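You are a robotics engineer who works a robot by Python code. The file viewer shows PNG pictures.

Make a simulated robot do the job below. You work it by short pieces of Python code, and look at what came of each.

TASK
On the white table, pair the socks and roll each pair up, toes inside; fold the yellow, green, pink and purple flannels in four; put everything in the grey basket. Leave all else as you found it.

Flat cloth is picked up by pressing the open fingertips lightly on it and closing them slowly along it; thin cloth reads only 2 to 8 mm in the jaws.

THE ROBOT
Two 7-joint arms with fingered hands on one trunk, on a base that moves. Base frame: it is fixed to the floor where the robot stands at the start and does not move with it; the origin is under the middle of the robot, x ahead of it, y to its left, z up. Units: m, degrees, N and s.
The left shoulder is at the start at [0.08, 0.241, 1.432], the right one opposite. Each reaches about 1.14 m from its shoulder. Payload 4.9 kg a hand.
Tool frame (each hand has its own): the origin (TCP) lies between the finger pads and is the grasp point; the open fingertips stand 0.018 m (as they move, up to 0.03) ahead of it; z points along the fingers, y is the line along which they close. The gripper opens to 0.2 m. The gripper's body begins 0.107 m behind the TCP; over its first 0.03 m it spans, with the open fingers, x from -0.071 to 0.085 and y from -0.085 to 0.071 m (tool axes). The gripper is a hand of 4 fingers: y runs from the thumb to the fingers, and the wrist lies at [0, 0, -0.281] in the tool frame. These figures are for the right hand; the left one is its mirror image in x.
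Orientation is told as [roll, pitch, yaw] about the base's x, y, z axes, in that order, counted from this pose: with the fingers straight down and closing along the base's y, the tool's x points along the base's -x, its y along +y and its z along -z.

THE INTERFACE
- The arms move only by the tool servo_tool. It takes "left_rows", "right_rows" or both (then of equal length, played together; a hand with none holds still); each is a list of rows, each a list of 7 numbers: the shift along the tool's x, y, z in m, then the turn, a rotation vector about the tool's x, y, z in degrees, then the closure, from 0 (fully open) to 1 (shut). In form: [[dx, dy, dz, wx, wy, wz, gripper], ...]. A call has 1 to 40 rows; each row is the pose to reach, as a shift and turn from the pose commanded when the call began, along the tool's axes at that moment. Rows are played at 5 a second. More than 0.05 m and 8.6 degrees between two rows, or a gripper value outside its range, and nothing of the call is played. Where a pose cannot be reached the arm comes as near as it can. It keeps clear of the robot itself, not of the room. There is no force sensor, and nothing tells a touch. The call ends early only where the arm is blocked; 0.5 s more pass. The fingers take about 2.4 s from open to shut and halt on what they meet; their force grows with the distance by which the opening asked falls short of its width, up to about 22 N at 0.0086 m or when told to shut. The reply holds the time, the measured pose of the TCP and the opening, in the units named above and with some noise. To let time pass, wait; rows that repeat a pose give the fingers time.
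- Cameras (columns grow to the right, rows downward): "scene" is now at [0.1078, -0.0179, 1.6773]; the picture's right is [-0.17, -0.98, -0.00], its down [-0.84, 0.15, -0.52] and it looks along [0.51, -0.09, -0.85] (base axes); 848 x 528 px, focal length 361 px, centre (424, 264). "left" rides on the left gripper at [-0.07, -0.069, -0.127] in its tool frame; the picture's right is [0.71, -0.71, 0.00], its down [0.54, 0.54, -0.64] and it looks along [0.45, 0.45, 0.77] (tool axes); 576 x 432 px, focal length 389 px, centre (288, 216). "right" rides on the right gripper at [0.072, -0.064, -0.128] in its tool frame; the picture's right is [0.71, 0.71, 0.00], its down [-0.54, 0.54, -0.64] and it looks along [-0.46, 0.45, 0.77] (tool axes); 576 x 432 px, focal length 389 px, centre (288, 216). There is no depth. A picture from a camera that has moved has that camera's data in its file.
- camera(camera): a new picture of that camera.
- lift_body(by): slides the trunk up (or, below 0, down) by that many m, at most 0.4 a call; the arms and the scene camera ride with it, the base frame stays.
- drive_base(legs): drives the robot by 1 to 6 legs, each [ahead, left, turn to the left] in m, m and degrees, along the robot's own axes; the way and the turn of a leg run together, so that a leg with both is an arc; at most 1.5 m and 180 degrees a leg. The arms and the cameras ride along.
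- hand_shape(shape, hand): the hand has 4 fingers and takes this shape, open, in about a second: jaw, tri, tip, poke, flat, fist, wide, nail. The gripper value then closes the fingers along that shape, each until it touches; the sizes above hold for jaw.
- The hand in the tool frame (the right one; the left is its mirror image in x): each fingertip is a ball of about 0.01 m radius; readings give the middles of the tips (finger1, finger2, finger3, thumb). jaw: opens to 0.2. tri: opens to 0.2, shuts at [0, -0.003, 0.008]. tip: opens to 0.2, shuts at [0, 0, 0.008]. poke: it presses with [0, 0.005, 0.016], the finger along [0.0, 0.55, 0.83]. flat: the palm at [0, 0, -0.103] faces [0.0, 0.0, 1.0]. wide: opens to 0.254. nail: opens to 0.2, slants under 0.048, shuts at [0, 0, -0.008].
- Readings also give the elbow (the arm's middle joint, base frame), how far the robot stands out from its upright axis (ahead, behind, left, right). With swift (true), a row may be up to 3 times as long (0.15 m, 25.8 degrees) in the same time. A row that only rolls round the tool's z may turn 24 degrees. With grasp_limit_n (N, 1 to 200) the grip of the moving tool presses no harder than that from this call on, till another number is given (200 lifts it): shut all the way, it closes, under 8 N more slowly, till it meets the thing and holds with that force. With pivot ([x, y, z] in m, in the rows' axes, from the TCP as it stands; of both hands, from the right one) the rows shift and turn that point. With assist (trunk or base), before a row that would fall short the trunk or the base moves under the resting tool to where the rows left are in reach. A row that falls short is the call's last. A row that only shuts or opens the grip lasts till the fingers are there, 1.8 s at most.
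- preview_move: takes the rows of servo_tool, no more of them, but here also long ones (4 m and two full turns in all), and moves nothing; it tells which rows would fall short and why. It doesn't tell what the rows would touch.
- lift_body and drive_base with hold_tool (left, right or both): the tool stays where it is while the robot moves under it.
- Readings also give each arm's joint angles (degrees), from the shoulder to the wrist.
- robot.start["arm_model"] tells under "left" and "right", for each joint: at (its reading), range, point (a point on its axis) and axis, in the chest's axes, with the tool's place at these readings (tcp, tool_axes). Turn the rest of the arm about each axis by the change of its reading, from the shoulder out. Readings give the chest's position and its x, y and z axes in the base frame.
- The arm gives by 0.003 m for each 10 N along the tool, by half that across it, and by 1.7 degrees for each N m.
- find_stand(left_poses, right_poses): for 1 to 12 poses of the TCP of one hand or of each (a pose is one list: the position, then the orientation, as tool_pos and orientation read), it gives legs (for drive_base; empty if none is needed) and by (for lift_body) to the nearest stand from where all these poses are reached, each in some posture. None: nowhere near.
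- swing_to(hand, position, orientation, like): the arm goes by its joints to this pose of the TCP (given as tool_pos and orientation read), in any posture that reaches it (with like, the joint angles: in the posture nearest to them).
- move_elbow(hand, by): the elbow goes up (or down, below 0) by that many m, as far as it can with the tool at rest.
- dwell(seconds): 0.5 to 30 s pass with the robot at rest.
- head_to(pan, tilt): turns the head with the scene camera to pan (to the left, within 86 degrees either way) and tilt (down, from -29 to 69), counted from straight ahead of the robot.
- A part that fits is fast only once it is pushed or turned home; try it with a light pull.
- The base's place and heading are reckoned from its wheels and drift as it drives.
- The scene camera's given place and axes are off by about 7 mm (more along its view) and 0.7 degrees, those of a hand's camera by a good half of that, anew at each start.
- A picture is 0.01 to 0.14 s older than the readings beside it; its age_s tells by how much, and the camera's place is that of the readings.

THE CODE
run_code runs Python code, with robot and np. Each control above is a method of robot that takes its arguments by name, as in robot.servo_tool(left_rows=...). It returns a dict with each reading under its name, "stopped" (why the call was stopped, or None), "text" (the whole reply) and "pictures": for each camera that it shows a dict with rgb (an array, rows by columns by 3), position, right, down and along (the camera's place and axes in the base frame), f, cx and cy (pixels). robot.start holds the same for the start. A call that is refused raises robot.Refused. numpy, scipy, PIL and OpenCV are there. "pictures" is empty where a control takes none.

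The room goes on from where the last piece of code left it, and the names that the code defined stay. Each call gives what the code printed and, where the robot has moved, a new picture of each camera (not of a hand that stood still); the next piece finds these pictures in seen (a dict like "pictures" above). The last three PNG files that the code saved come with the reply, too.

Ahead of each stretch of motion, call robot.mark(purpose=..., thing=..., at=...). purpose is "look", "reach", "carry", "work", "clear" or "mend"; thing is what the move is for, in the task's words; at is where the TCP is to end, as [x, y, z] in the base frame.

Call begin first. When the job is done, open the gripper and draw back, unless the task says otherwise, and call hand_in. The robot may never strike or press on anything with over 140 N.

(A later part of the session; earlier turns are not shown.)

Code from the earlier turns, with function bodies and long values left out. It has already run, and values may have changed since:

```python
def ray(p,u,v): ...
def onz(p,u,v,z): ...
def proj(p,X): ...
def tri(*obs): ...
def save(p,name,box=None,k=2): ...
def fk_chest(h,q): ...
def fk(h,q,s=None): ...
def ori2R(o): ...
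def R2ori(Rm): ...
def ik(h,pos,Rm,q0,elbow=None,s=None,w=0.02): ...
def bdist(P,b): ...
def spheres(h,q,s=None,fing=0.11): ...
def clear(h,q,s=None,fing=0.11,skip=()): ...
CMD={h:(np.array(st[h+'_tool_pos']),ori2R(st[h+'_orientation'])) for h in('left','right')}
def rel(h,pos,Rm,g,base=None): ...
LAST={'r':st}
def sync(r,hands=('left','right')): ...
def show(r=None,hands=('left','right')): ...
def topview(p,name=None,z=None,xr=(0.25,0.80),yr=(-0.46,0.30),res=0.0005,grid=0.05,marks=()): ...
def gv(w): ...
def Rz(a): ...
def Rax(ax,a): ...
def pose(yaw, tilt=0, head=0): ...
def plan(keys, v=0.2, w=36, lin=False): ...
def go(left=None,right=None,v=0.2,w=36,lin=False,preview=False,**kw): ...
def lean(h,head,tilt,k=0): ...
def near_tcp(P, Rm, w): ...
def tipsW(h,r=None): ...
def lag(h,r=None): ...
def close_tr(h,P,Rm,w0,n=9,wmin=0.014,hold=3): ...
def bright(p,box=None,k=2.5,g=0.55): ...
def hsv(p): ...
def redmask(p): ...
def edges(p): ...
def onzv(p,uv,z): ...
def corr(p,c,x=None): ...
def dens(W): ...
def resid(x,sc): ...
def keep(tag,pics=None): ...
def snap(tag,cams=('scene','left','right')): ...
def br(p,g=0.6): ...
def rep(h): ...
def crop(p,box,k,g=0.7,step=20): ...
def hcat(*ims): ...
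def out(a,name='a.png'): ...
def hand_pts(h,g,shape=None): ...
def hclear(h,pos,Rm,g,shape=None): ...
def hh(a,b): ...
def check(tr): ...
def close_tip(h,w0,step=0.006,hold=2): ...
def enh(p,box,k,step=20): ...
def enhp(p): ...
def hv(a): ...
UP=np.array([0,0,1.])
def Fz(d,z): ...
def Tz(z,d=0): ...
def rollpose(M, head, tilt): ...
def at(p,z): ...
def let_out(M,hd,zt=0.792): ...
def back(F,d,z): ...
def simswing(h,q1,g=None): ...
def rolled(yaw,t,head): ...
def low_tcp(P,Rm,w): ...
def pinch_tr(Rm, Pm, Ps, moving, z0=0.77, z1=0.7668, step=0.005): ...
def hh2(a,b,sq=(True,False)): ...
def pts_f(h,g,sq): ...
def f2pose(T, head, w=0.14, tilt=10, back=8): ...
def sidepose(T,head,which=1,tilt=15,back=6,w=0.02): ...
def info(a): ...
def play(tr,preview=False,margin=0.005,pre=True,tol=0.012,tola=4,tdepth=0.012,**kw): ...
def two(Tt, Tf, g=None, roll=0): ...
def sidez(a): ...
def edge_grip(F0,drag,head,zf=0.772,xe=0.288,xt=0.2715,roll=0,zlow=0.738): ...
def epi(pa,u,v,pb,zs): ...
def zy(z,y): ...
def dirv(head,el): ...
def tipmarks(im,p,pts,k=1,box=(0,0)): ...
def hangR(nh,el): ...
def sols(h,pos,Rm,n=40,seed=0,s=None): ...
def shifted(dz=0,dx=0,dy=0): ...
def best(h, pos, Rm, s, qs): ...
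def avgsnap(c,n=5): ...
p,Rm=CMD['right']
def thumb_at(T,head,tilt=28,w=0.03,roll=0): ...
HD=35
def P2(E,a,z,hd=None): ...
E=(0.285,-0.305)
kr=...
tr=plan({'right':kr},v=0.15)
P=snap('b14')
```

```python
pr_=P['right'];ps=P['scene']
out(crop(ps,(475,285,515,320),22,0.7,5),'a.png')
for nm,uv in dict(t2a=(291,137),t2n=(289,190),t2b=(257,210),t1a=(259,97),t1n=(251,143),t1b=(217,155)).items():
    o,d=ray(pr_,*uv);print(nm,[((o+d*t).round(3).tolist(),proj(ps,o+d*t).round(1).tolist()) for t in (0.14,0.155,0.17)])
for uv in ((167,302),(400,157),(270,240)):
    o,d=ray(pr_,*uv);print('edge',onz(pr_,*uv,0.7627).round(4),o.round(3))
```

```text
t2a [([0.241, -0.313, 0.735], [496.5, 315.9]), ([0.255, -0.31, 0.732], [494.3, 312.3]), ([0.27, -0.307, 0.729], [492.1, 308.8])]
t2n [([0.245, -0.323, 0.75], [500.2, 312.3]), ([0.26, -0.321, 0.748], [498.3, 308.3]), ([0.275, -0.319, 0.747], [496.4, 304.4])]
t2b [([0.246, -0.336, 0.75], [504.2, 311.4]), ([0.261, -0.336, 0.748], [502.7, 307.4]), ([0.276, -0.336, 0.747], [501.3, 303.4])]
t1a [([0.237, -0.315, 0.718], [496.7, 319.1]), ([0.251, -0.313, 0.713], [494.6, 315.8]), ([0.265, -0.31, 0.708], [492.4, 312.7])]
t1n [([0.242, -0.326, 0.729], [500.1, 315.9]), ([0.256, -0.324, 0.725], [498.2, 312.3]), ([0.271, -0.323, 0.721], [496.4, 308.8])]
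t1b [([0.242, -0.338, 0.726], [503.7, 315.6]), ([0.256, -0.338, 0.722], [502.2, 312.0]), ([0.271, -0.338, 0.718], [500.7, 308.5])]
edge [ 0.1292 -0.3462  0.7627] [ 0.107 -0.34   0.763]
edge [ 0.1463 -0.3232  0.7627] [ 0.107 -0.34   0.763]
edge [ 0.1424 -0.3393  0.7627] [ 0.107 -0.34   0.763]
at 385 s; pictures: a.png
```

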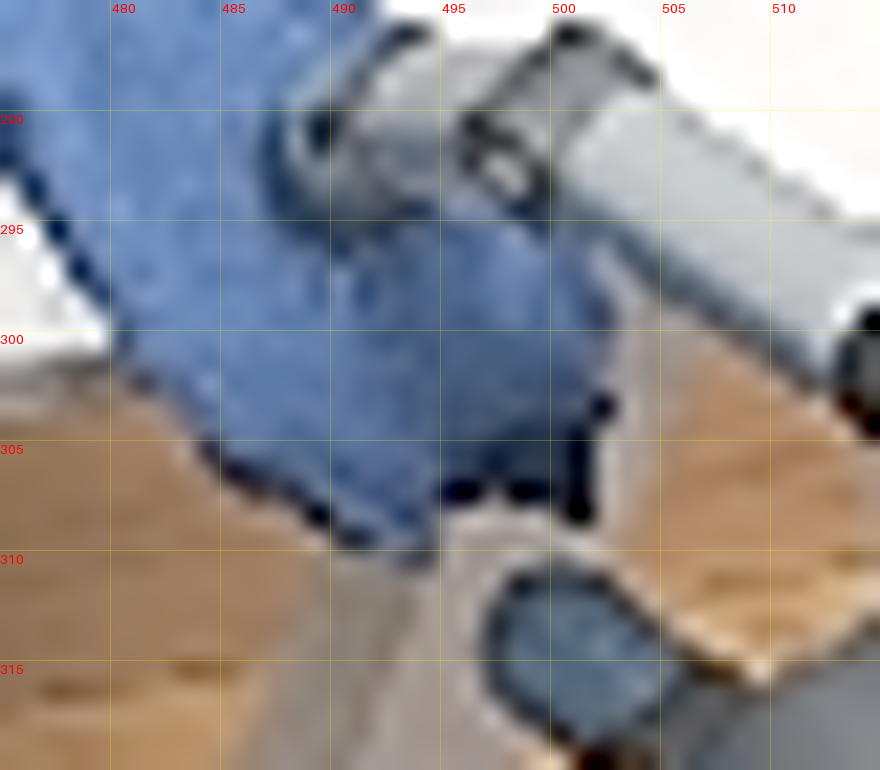

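```python
E=(0.285,-0.307);HD=30
Tt=P2(E,-0.04,0.718)
robot.mark(purpose='work',thing='blue socks',at=[0.275,-0.31,0.755])
kr=[(*two(Tt,P2(E,0.008,0.7715),roll=-4),0.6),(*two(Tt,P2(E,0.040,0.7715),roll=-4),1.0),(*two(Tt,P2(E,0.040,0.7785),roll=-4),0.4),(*two(Tt,P2(E,0.022,0.778),roll=-4),0.8),(*two(Tt,P2(E,0.02,0.792),roll=-4),0.4)]
tr=plan({'right':kr},v=0.15,lin=True);play(tr)
P=snap('b15');print(LAST['r']['right_joint angles']);rep('right')
out(tipmarks(bright(P['right'],None,2,0.55),P['right'],[P2(E,0,0.7627)],2),'a.png')
topview(P['scene'],'b.png',xr=(0.2,0.6),yr=(-0.45,0.1))
```

```text
near: {('right', 'table'): (-0.001, 'finger', 2)}
[100.7, 42.0, -137.2, 84.1, 34.2, -4.6, -4.2]
right lag [ 1.3 -0.7  0.1] tipz [0.7599 0.7918 0.773  0.7189] open 0.0749 [[0.1416, -0.0002, -0.0101], [-0.0002, 0.0471, 0.0076], [-0.1436, 0.0001, -0.01], [0.0001, -0.0472, 0.0074]]
at 389 s; pictures: scene, right, a.png, b.png
```

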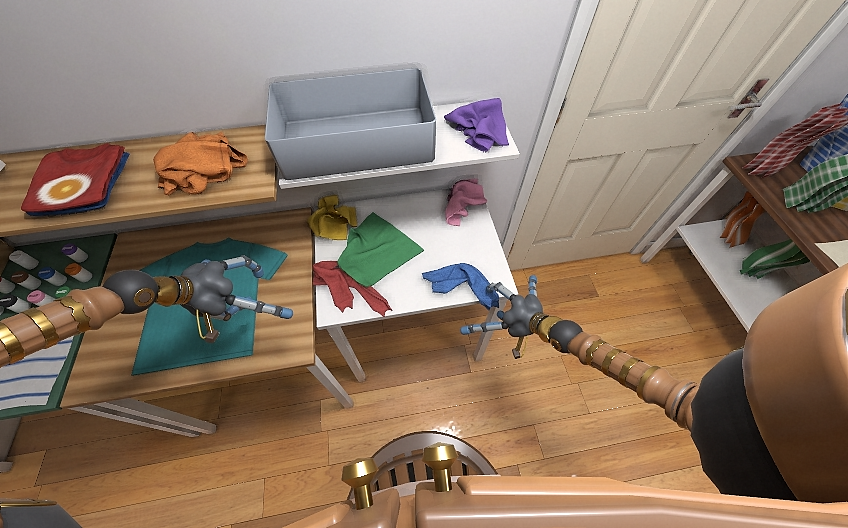

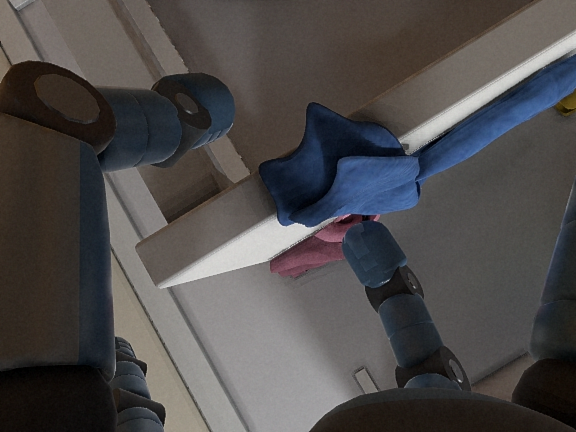

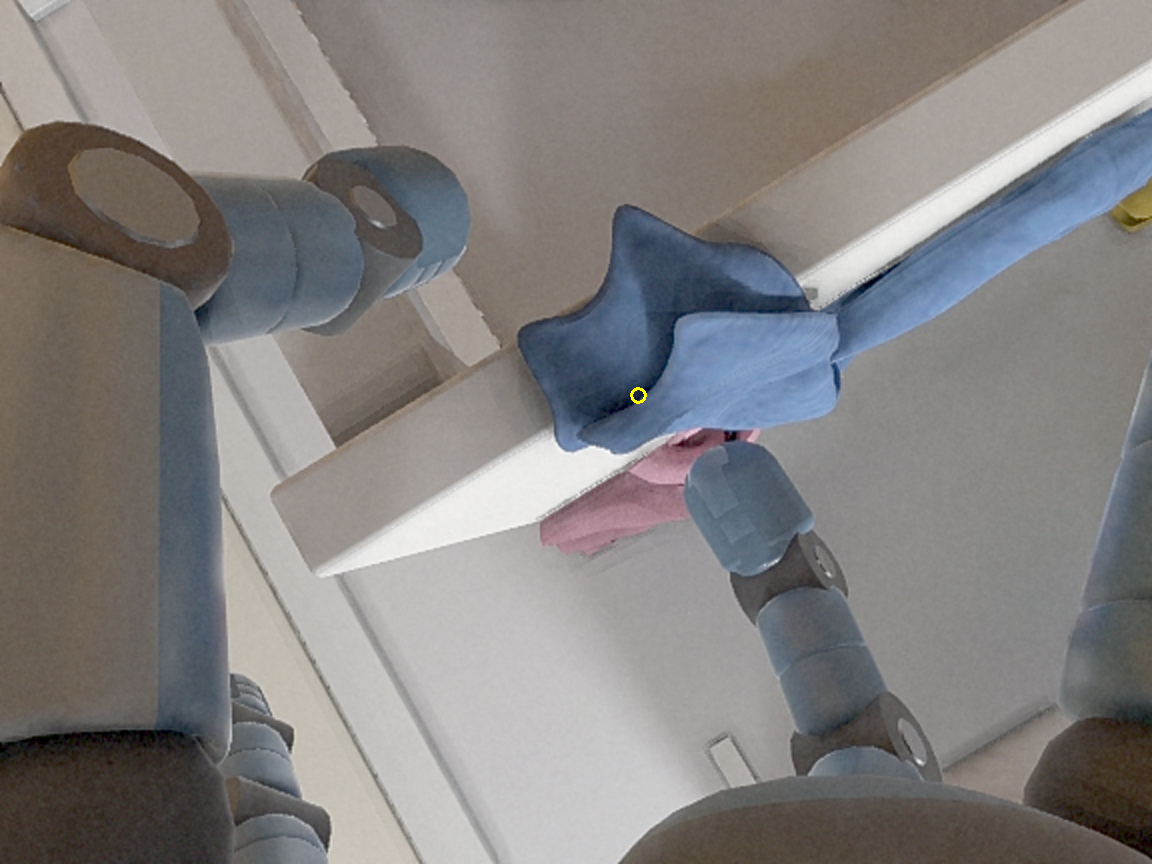

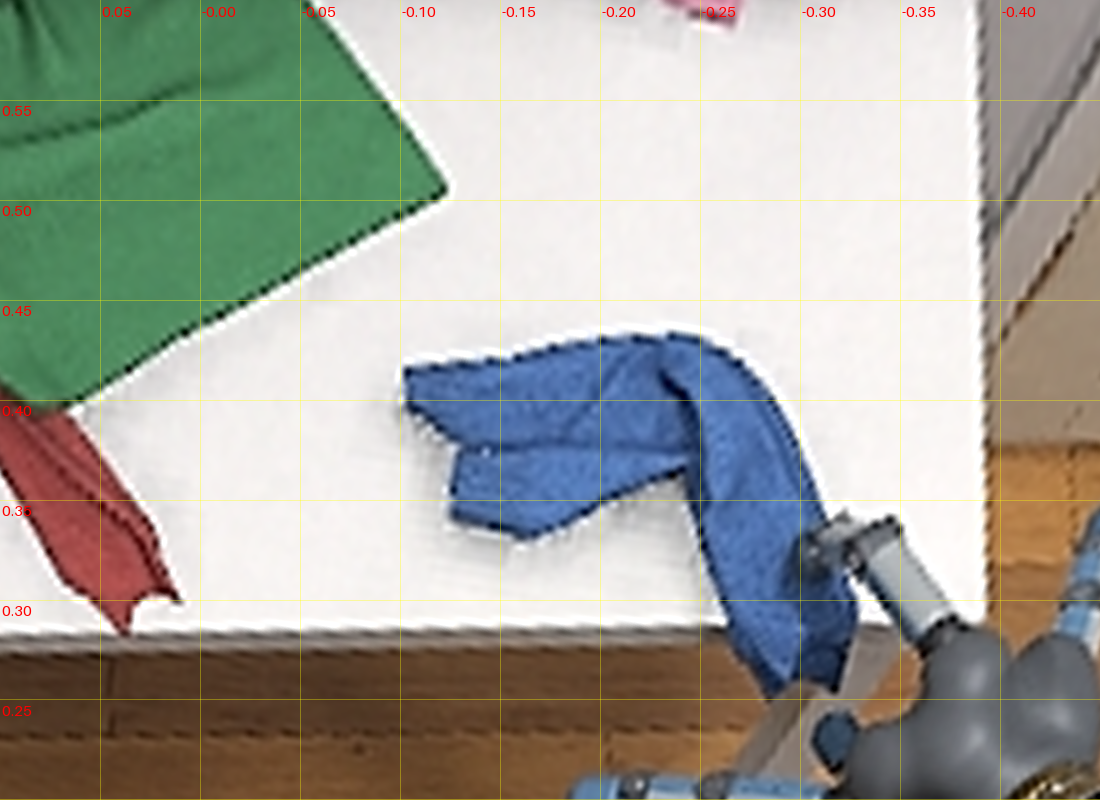

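```python
E=(0.285,-0.298);HD=22
grip=[two(P2(E,-0.034,0.710),P2(E,0.008,0.786),roll=-4),two(P2(E,-0.02,0.714),P2(E,0.0,0.780),roll=-4),two(P2(E,-0.02,0.738),P2(E,-0.003,0.775),roll=-4),two(P2(E,-0.021,0.755),P2(E,-0.003,0.775),roll=-4)]
def flip(M0,h1,h2,mh,Dd,zt=0.803,t0=45,t1=48,lift=0.012):
    M0=np.array(M0,float);ks=[]
    for s,a,z,t in ((0.0,0.0,zt-0.008,-0.55*t0),(0.35,0.3,zt+lift*0.7,0),(0.7,0.7,zt+lift,0.55*t1),(1,1,zt,t1)):
        ks.append((*rollpose(at(M0+a*Dd*hv(mh),z),h1+(h2-h1)*s,t),1.0))
    return ks
M0=P2(E,-0.012,0.766)
for h2,t1 in ((35,48),(45,48),(35,38)):
    ks=grip+[(grip[-1][0],grip[-1][1],1.0,0.8)]+flip(M0,22,h2,22,0.032,t1=t1)
    Me=at(M0+0.032*hv(22),0.803)
    tr=plan({'right':ks+let_out(Me,h2)},v=0.15);play(tr,preview=True)
```

```text
near: {('right', 'table'): (0.0, 'finger', 12)}
preview: 39 rows ['right hand would fall short: row 16, 17, 18, 19, 20, 21, 22, 23, 24, 25, 26, 27, 28, 29, 30, 31, 32, 33, 34, 35, 36, 37, 38, 39 (row 16: joint 3, 5 at its end (1 is at the shoulder); short by 0.011 m and 7.0 degrees; another posture of the arm reaches the last pose; with assist the robot looks for a place from which the rows are in reach)']
near: {('right', 'table'): (0.0, 'finger', 12)}
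preview: 39 rows ['right hand would fall short: row 16, 17, 18, 19, 20, 21, 22, 23, 24, 25, 26, 27, 28, 29, 30, 31, 32, 33, 34, 35, 36, 37, 38, 39 (row 16: joint 3, 5 at its end (1 is at the shoulder); short by 0.011 m and 7.0 degrees; another posture of the arm reaches the last pose; with assist the robot looks for a place from which the rows are in reach)']
near: {('right', 'table'): (0.0, 'finger', 12)}
preview: 37 rows ['right hand would fall short: row 16, 17, 18, 19, 20, 21, 22, 23, 24, 25, 26, 27, 28, 29, 30, 31, 32, 33, 34, 35, 36, 37 (row 16: joint 3, 5 at its end (1 is at the shoulder); short by 0.011 m and 7.0 degrees; another posture of the arm reaches the last pose; with assist the robot looks for a place from which the rows are in reach)']
at 389 s; pictures: scene
```

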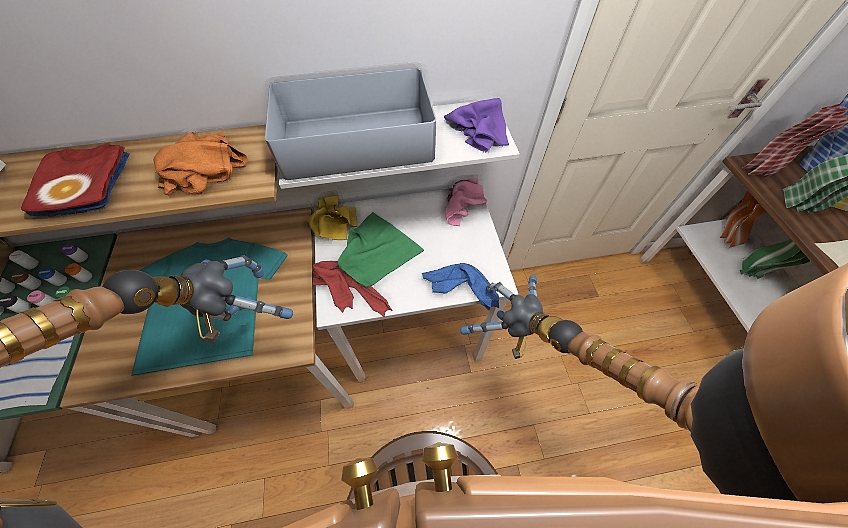

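```python
grip=[two(P2(E,-0.036,0.711),P2(E,0.034,0.790),roll=-4),two(P2(E,-0.021,0.714),P2(E,0.045,0.790),roll=-4),two(P2(E,-0.021,0.740),P2(E,0.020,0.788),roll=-4),two(P2(E,-0.022,0.753),P2(E,0.0,0.779),roll=-4),two(P2(E,-0.021,0.756),P2(E,-0.003,0.775),roll=-4)]
for h2,t1 in ((35,48),(45,48),(35,38)):
    ks=grip+[(grip[-1][0],grip[-1][1],1.0,0.8)]+flip(M0,22,h2,22,0.032,t1=t1)
    tr=plan({'right':ks+let_out(Me,h2)},v=0.15);play(tr,preview=True)
```

```text
near: {('right', 'table'): (-0.002, 'side', 2)}
preview: 39 rows ['right hand would fall short: row 29 (row 29: the arm is stretched; short by 0.003 m and 4.0 degrees; another posture of the arm reaches the last pose; with assist the robot looks for a place from which the rows are in reach)']
near: {('right', 'table'): (-0.002, 'side', 2)}
preview: 39 rows ['every row is in reach']
near: {('right', 'table'): (-0.002, 'side', 2)}
preview: 37 rows ['every row is in reach']
at 389 s; pictures: scene
```

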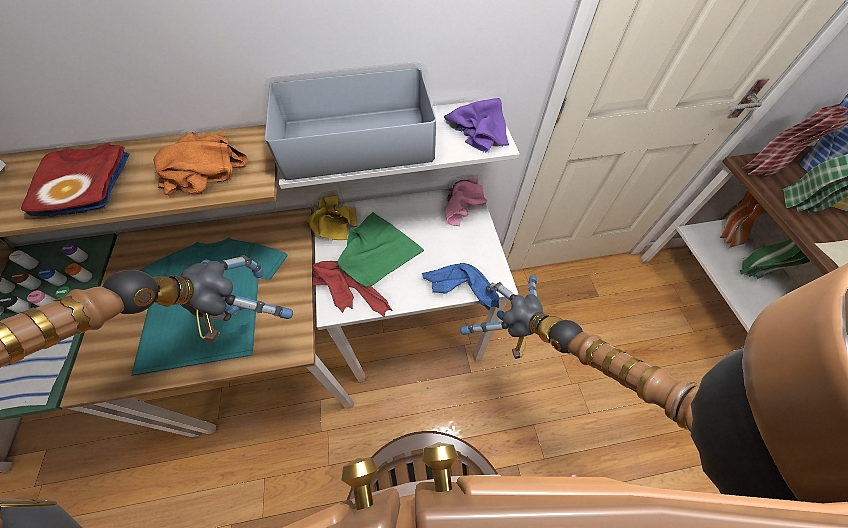

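```python
grip=[two(P2(E,-0.036,0.711),P2(E,0.034,0.790),roll=-8),two(P2(E,-0.021,0.714),P2(E,0.045,0.790),roll=-8),two(P2(E,-0.021,0.740),P2(E,0.020,0.788),roll=-8),two(P2(E,-0.022,0.753),P2(E,0.0,0.779),roll=-6),two(P2(E,-0.021,0.757),P2(E,-0.003,0.776),roll=-5)]
ks=[(*k,0.4) for k in grip]+[(grip[-1][0],grip[-1][1],1.0,0.8)]
play(plan({'right':ks},v=0.15))
P=snap('b16',('right',));rep('right')
out(bright(P['right'],None,2,0.55),'a.png')
```

```text
near: {('right', 'table'): (0.0, 'side', 3)}
right lag [ 1.2 -0.7  0.1] tipz [0.762  0.775  0.7794 0.7605] open 0.0086 [[0.127, -0.0004, 0.0023], [-0.0001, 0.0103, 0.0067], [-0.1259, 0.0004, 0.0017], [0.0003, -0.0106, 0.0056]]
at 394 s; pictures: scene, right, a.png
```

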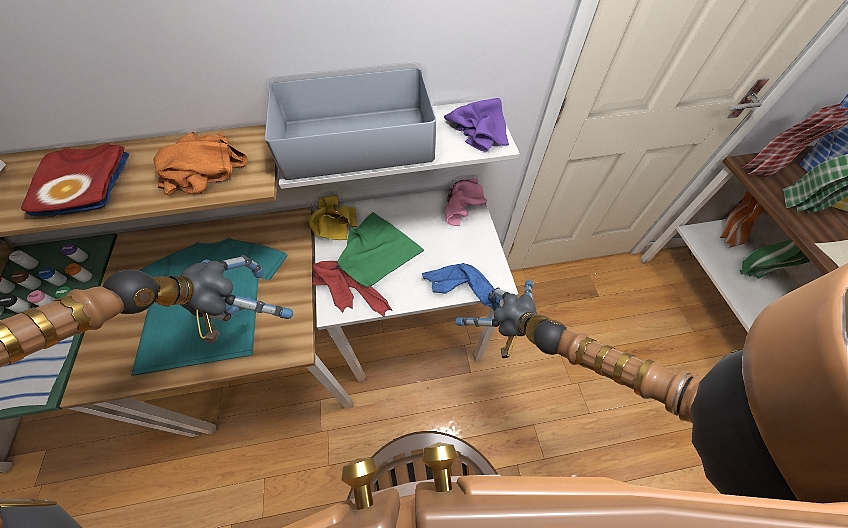

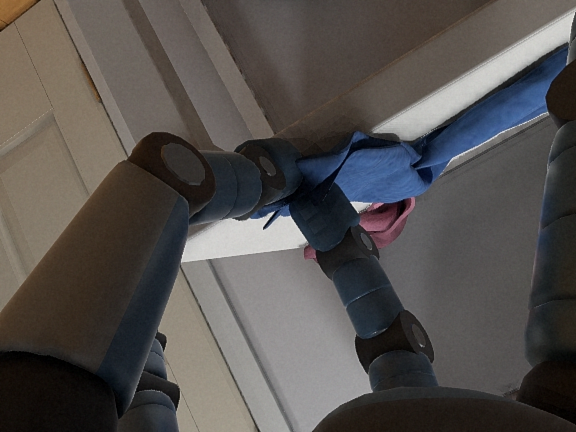

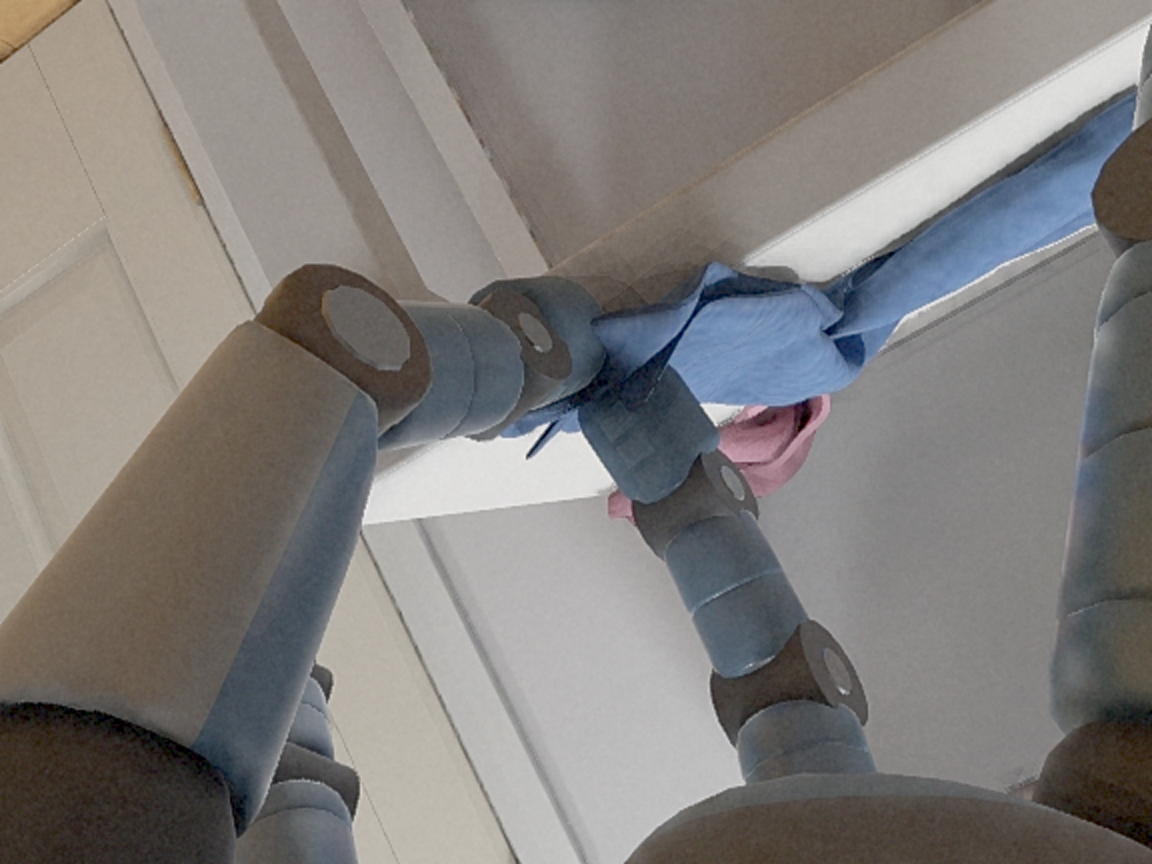

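```python
robot.mark(purpose='work',thing='blue socks',at=[0.31,-0.29,0.80])
M0=np.array([0.274,-0.3025,0.767]);Dd=0.042
ks=flip(M0,22,35,22,Dd,t1=45,zt=0.800);Me=at(M0+Dd*hv(22),0.800)
play(plan({'right':ks},v=0.15,w=40))
P=snap('b17');rep('right');print(LAST['r']['right_joint angles'])
out(bright(P['right'],None,2,0.55),'a.png')
topview(P['scene'],'b.png',xr=(0.2,0.6),yr=(-0.45,0.1))
```

```text
near: {('right', 'table'): (0.008, 'finger', 0)}
right hand would fall short: row 14 (row 14: the arm is stretched; short by 0.004 m and 3.0 degrees; the last pose is in reach with the trunk moved by -0.15 m; with assist the robot looks for a place from which the rows are in reach)
right fingertips at the last pose, as now bent (base frame): [[0.243, -0.182, 0.802], [0.319, -0.284, 0.793], [0.387, -0.39, 0.802], [0.307, -0.292, 0.807]]
Traceback (most recent call last):
  File "code166", line 4, in <module>
    play(plan({'right':ks},v=0.15,w=40))
    ~~~~^^^^^^^^^^^^^^^^^^^^^^^^^^^^^^^^
  File "code123", line 9, in play
    if 'fall short' in t: print(t);raise RuntimeError('would fall short, not played')
                                   ^^^^^^^^^^^^^^^^^^^^^^^^^^^^^^^^^^^^^^^^^^^^^^^^^^
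RuntimeError: would fall short, not played
at 394 s; pictures: scene
```

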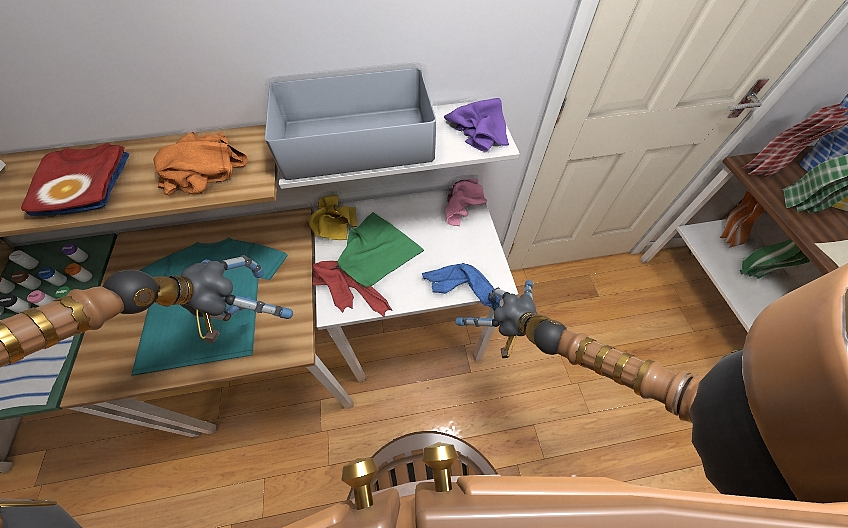

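```python
r=robot.lift_body(by=-0.12,hold_tool='both');print(r['stopped']);sync(r);print(r['right_tool_pos'],r['right_joint angles'],r['left_joint angles'])
play(plan({'right':ks},v=0.15,w=40))
P=snap('b17');rep('right');print(LAST['r']['right_joint angles'])
out(bright(P['right'],None,2,0.55),'a.png')
topview(P['scene'],'b.png',xr=(0.2,0.6),yr=(-0.45,0.1))
```

```text
None
[0.2694, -0.3045, 0.7728] [94.0, 57.0, -140.0, 111.3, -9.1, -31.7, 57.4] [80.0, 87.2, -119.9, 114.8, 80.5, -29.3, -5.7]
near: {('right', 'table'): (0.007, 'finger', 0)}
right lag [-0.6 -0.3 -0.4] tipz [0.802  0.7942 0.8001 0.8056] open 0.0089 [[0.127, -0.0004, 0.0023], [0.0007, 0.0089, 0.0037], [-0.1243, 0.0, 0.004], [0.0003, -0.0107, 0.0072]]
[18.5, 70.8, -125.5, 52.4, 97.9, -95.6, 2.5]
at 400 s; pictures: scene, right, a.png, b.png
```

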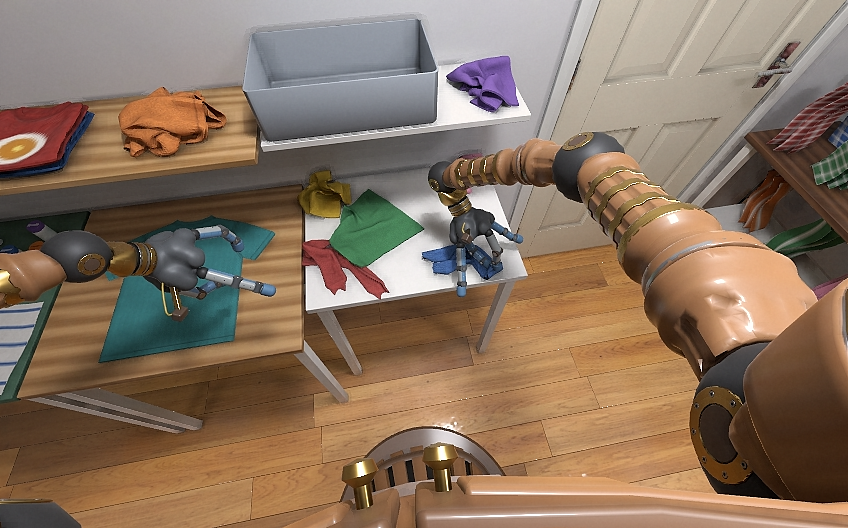

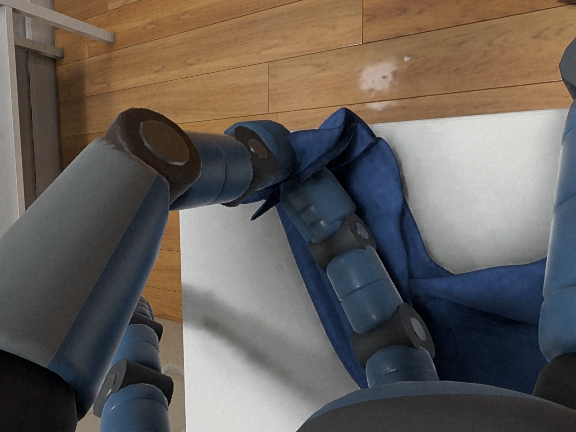

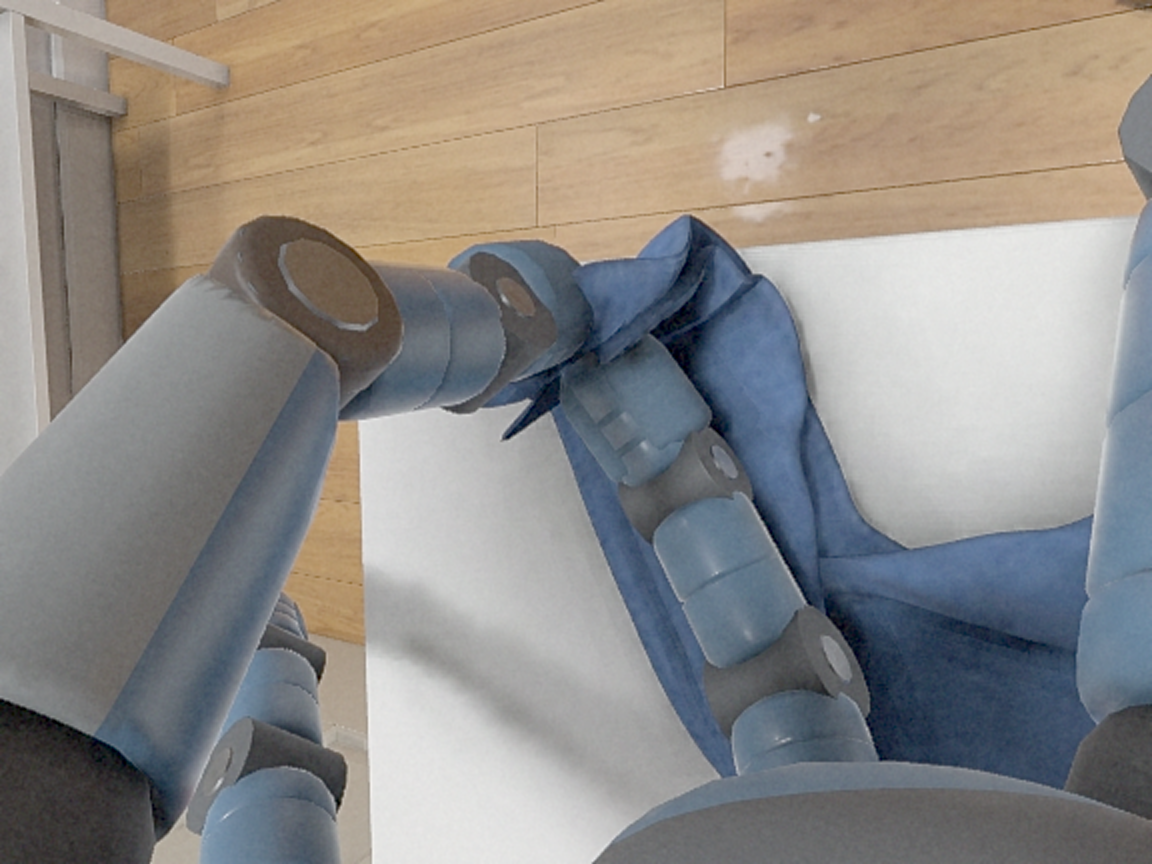

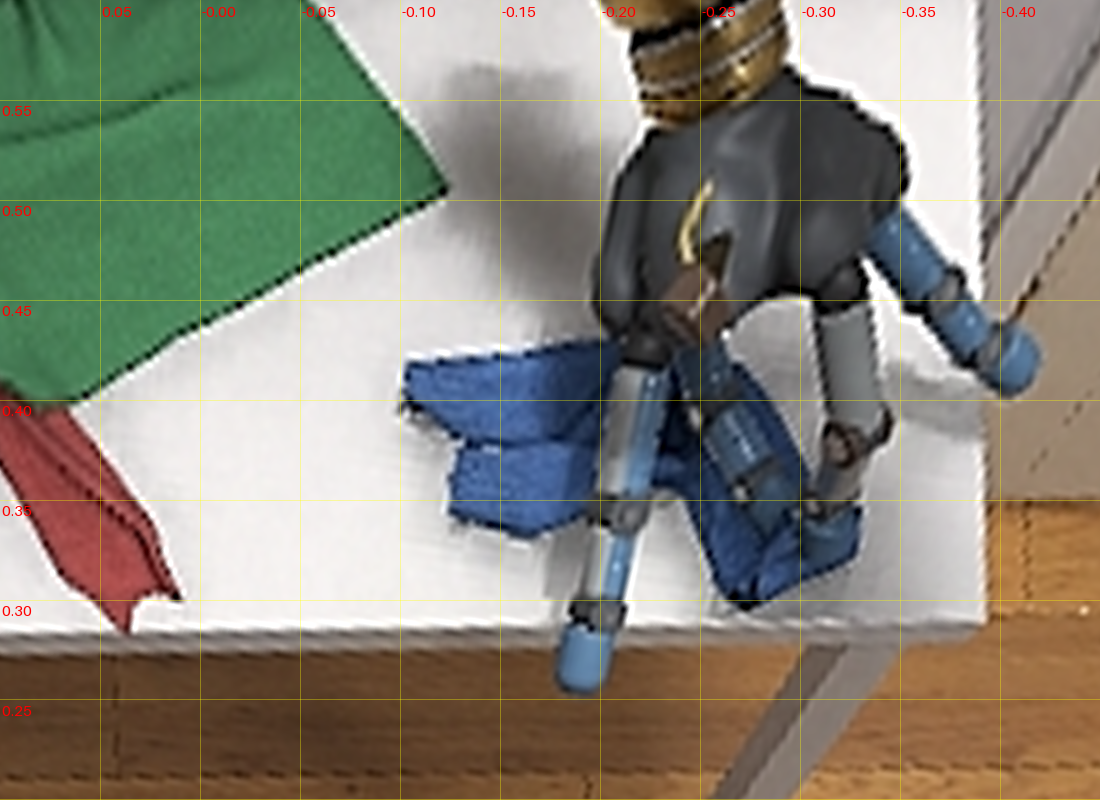

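```python
hd=30;M1=Me+0.010*hv(22)
Tt=M1-0.006*hv(hd)+0.008*UP
ks=[(*rollpose(M1,33,46),1.0,0.5),(*two(Tt,M1+0.018*hv(hd)-0.008*UP),0.6),(*two(at(Tt+0.002*hv(hd),0.797),at(M1+0.040*hv(hd),0.792)),0.6),(*two(at(Tt+0.001*hv(hd),0.783),at(M1+0.045*hv(hd),0.797)),0.7)]
play(plan({'right':ks},v=0.15,w=40))
P=snap('b18');rep('right');print(tipsW('right'))
out(bright(P['right'],None,2,0.55),'a.png')
topview(P['right'],'b.png',z=0.785,xr=(0.26,0.46),yr=(-0.38,-0.15),res=0.00025,grid=0.02,marks=[tipsW('right')[1],tipsW('right')[3]])
```

```text
near: {('right', 'table'): (0.01, 'finger', 13)}
right lag [-0.6 -1.1 -0.4] tipz [0.81   0.7961 0.8096 0.7831] open 0.0314 [[0.1466, 0.0004, -0.0128], [-0.0001, 0.0253, 0.0083], [-0.1458, -0.0003, -0.0131], [0.0005, -0.0249, 0.0078]]
[[ 0.2605 -0.1502  0.81  ]
 [ 0.3601 -0.2619  0.7961]
 [ 0.4074 -0.403   0.8096]
 [ 0.3179 -0.2858  0.7831]]
at 404 s; pictures: scene, right, a.png, b.png
```

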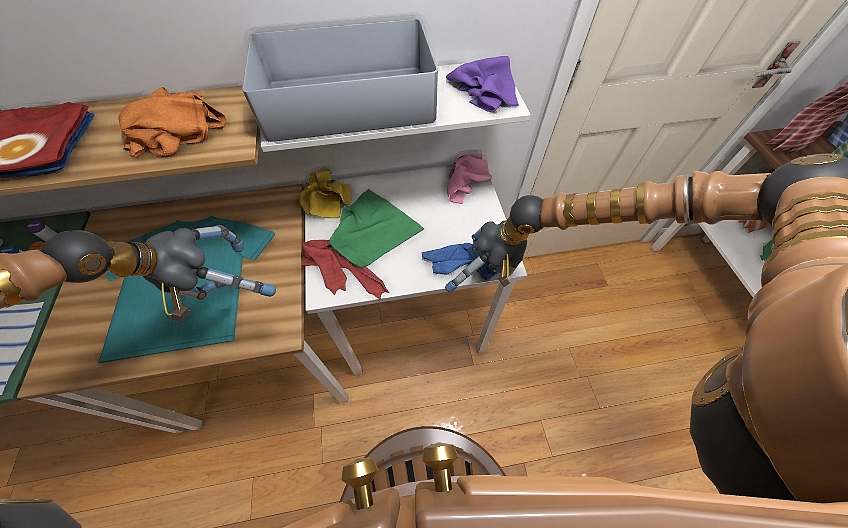

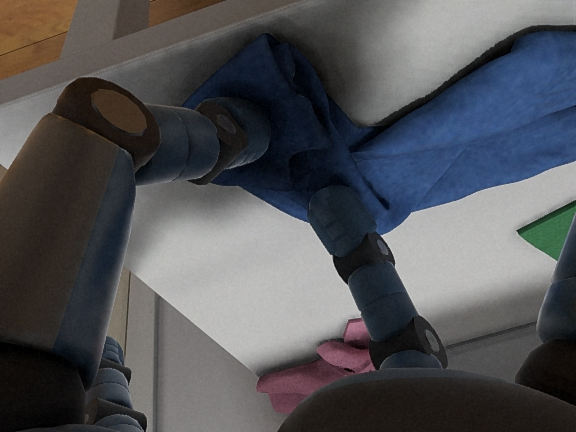

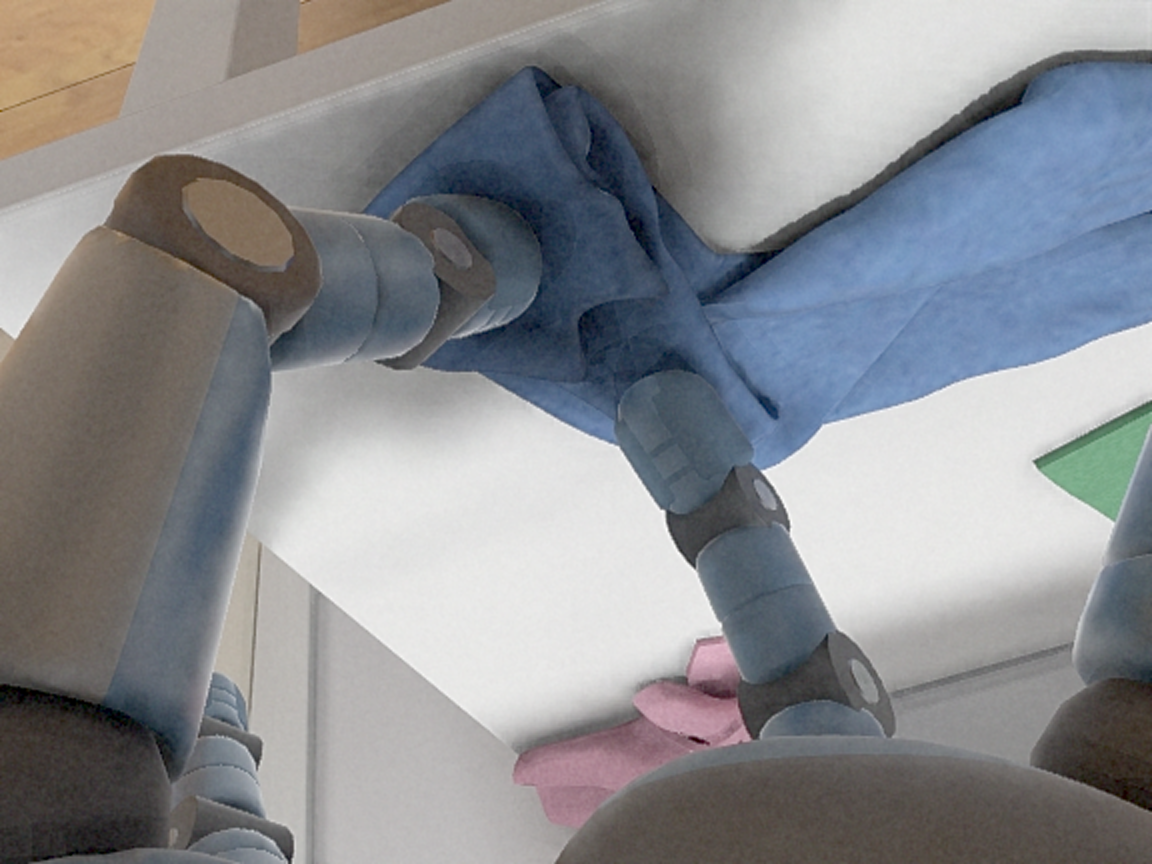

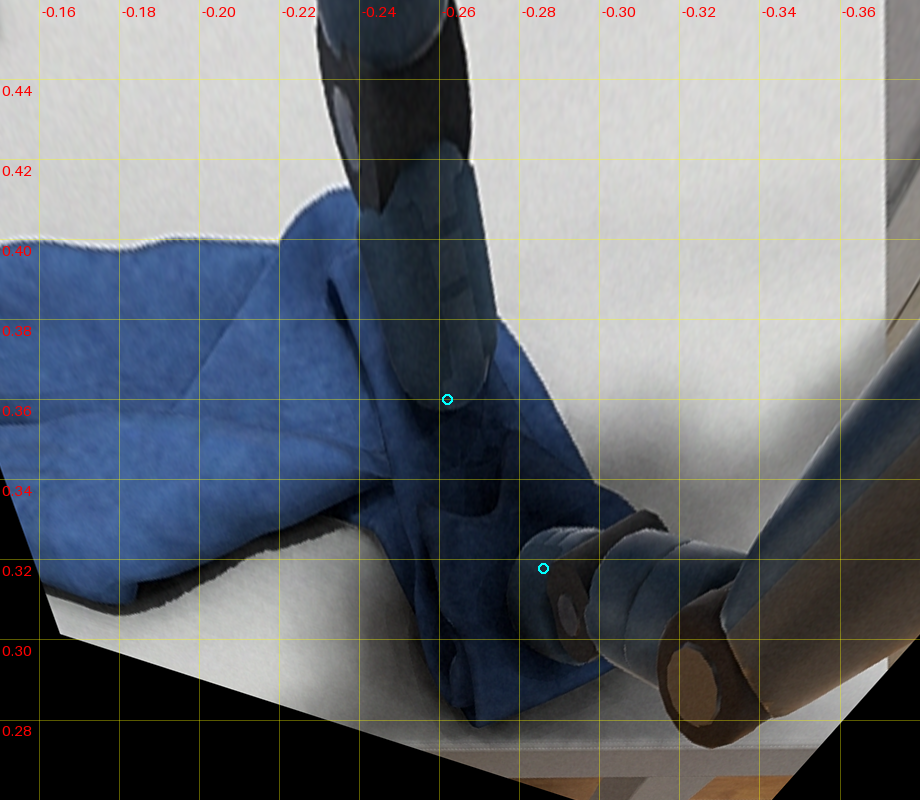

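```python
def feed_pinch(F0,drag,head,zf=0.772,xe=0.289,xt=0.268,roll=-6,zlow=0.745,zup=0.757):
    F0=at(F0,zf);F1=F0-hv(drag)*(F0[0]-xe)/hv(drag)[0];Tt=F1-hv(head)*(xe-xt)/hv(head)[0]
    T0=Tt-0.012*hv(head)
    ks=[(*two(at(T0,0.752),F0,roll=roll),0.5),(*two(at(T0,zlow),F0+(F1-F0)*0.5,roll=roll),max(0.4,np.linalg.norm(F1-F0)/0.08)),(*two(at(Tt,zlow),F1,roll=roll),max(0.4,np.linalg.norm(F1-F0)/0.08))]
    a=two(at(Tt,zup),at(F1-0.003*hv(head),0.778),roll=roll)
    return ks,[(*a,0.5),(a[0],a[1],1.0,0.8)]
A1=(0.296,-0.297);HD=26
ks=[(*two(P2(A1,0.012,0.798),P2(A1,0.05,0.798)),0.4),(*two(P2(A1,-0.002,0.798),P2(A1,0.040,0.780)),0.4),(*two(P2(A1,-0.03,0.788),P2(A1,0.039,0.772),roll=-3),0.4)]
fd,pn=feed_pinch(P2(A1,0.039,0),48,36)
robot.mark(purpose='work',thing='blue socks',at=list(map(float,pn[-1][0])))
play(plan({'right':ks+fd},v=0.15,w=40,lin=True))
P=snap('b19');rep('right');print(tipsW('right'),LAST['r']['right_joint angles'])
out(bright(P['right'],None,2,0.55),'a.png')
topview(P['scene'],'b.png',xr=(0.2,0.6),yr=(-0.45,0.1))
```

```text
near: {('right', 'table'): (-0.002, 'finger', 8)}
right lag [-0.1 -0.3  0.6] tipz [0.7627 0.7765 0.7844 0.747 ] open 0.0241 [[0.1466, 0.0004, -0.0128], [-0.0013, 0.0248, 0.0087], [-0.1458, -0.0003, -0.0131], [-0.0002, -0.018, 0.0068]]
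[[ 0.1883 -0.2171  0.7627]
 [ 0.2935 -0.3252  0.7765]
 [ 0.3414 -0.4653  0.7844]
 [ 0.2677 -0.3425  0.747 ]] [93.6, 60.8, -136.7, 104.8, 18.1, -16.2, 24.9]
at 408 s; pictures: scene, right, a.png, b.png
```

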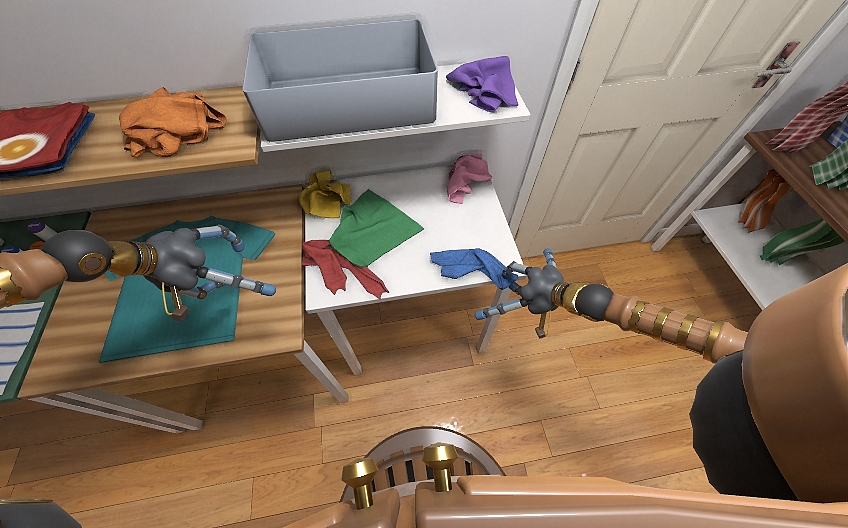

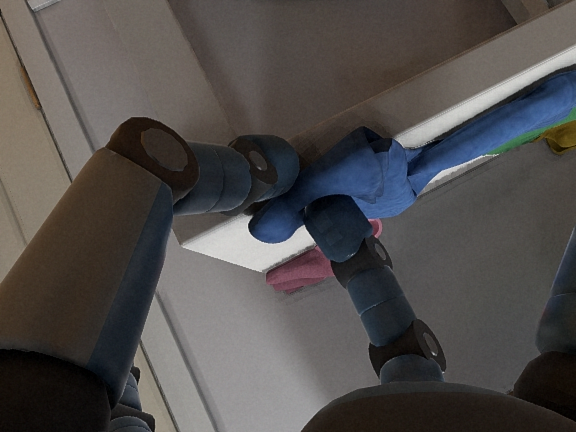

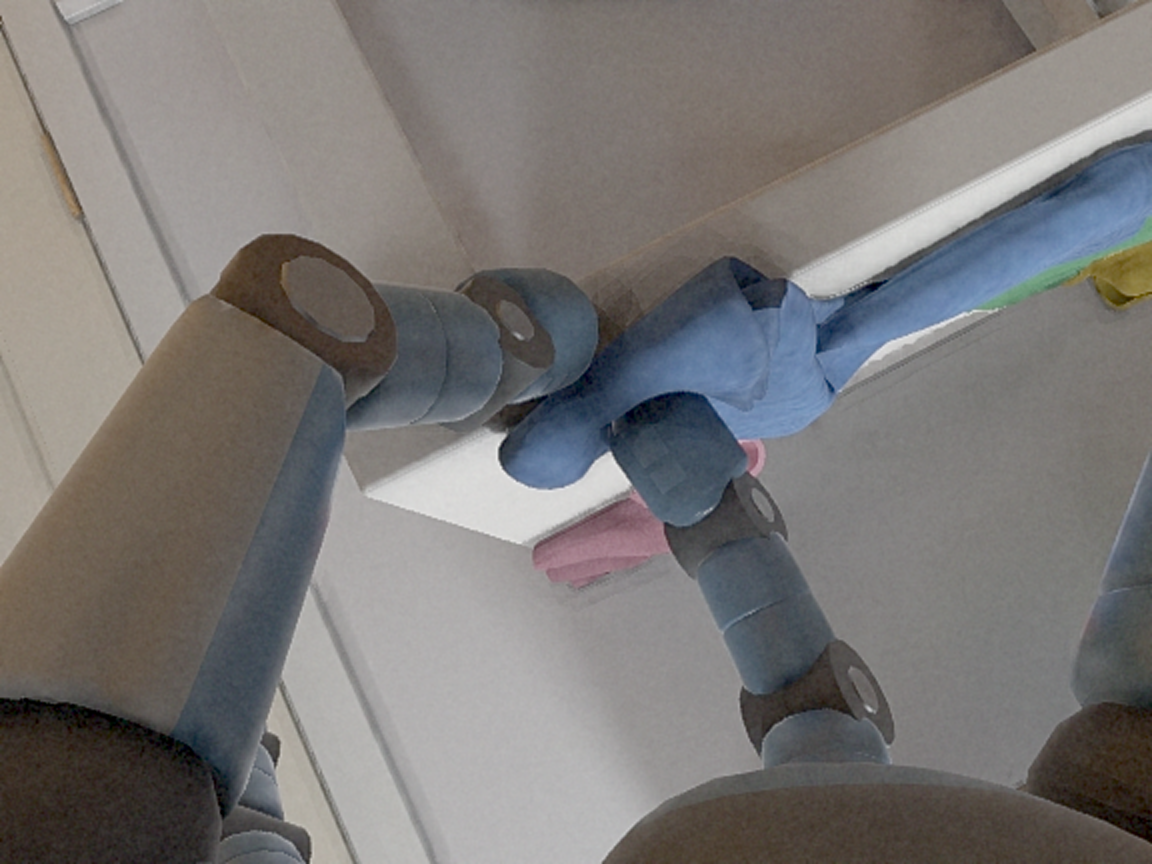

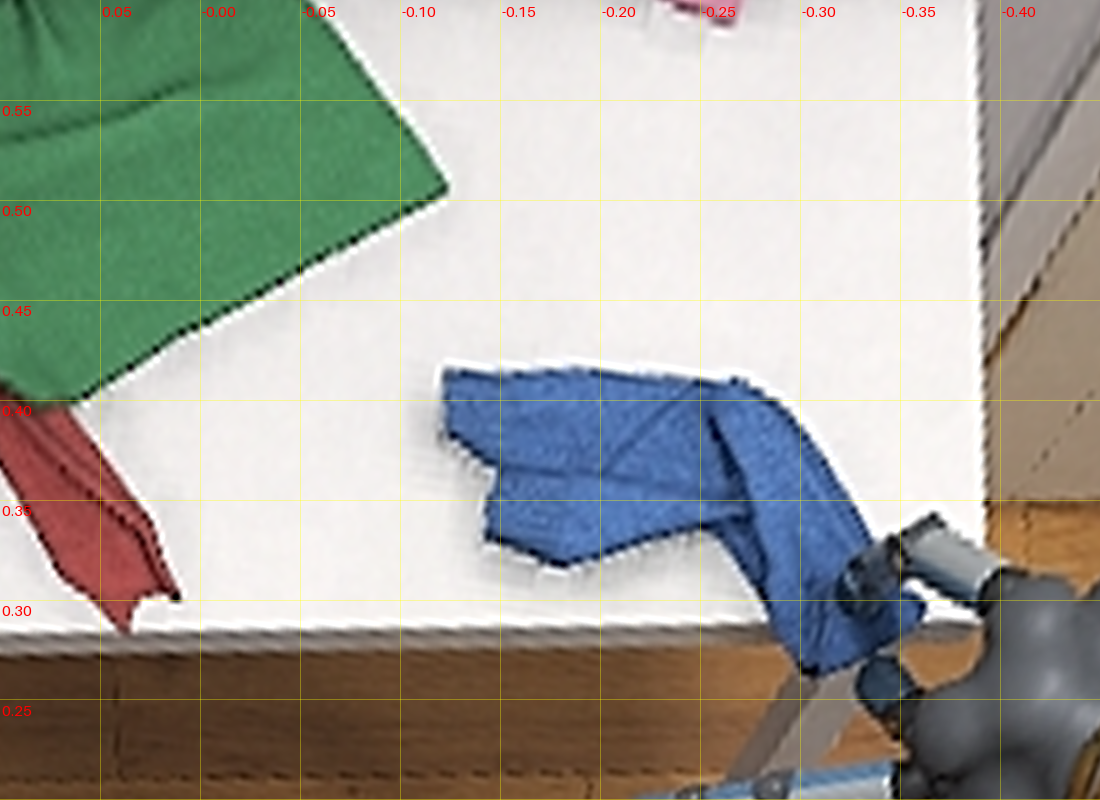

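```python
HD=35;F1=np.array([0.283,-0.332,0.772]);Tt=F1-hv(HD)*0.022
a=two(at(Tt,0.757),at(F1-0.001*hv(HD),0.777),roll=-5)
ks=[(*two(at(Tt,0.744),F1,roll=-6),0.6),(*two(at(Tt,0.744),F1,roll=-6),0.2),(*a,0.5),(a[0],a[1],1.0,0.8)]
play(plan({'right':ks},v=0.15,w=40,lin=True))
P=snap('b20');rep('right');print(tipsW('right'),LAST['r']['right_joint angles'])
out(bright(P['right'],None,2,0.55),'a.png')
topview(P['scene'],'b.png',z=0.775,xr=(0.2,0.5),yr=(-0.45,-0.05),res=0.0004,marks=[tipsW('right')[1],tipsW('right')[3]])
```

```text
near: {('right', 'table'): (-0.001, 'finger', 0)}
right lag [-0.2 -0.7 -0.6] tipz [0.7597 0.7776 0.775  0.7632] open 0.0178 [[0.1158, 0.0001, 0.0068], [0.0009, 0.0115, 0.0034], [-0.1138, -0.0006, 0.006], [0.0005, -0.0087, 0.0042]]
[[ 0.2116 -0.2416  0.7597]
 [ 0.2769 -0.3352  0.7776]
 [ 0.3318 -0.4366  0.775 ]
 [ 0.2656 -0.3438  0.7632]] [92.0, 63.3, -136.6, 106.8, 20.2, -18.9, 26.0]
at 412 s; pictures: scene, right, a.png, b.png
```

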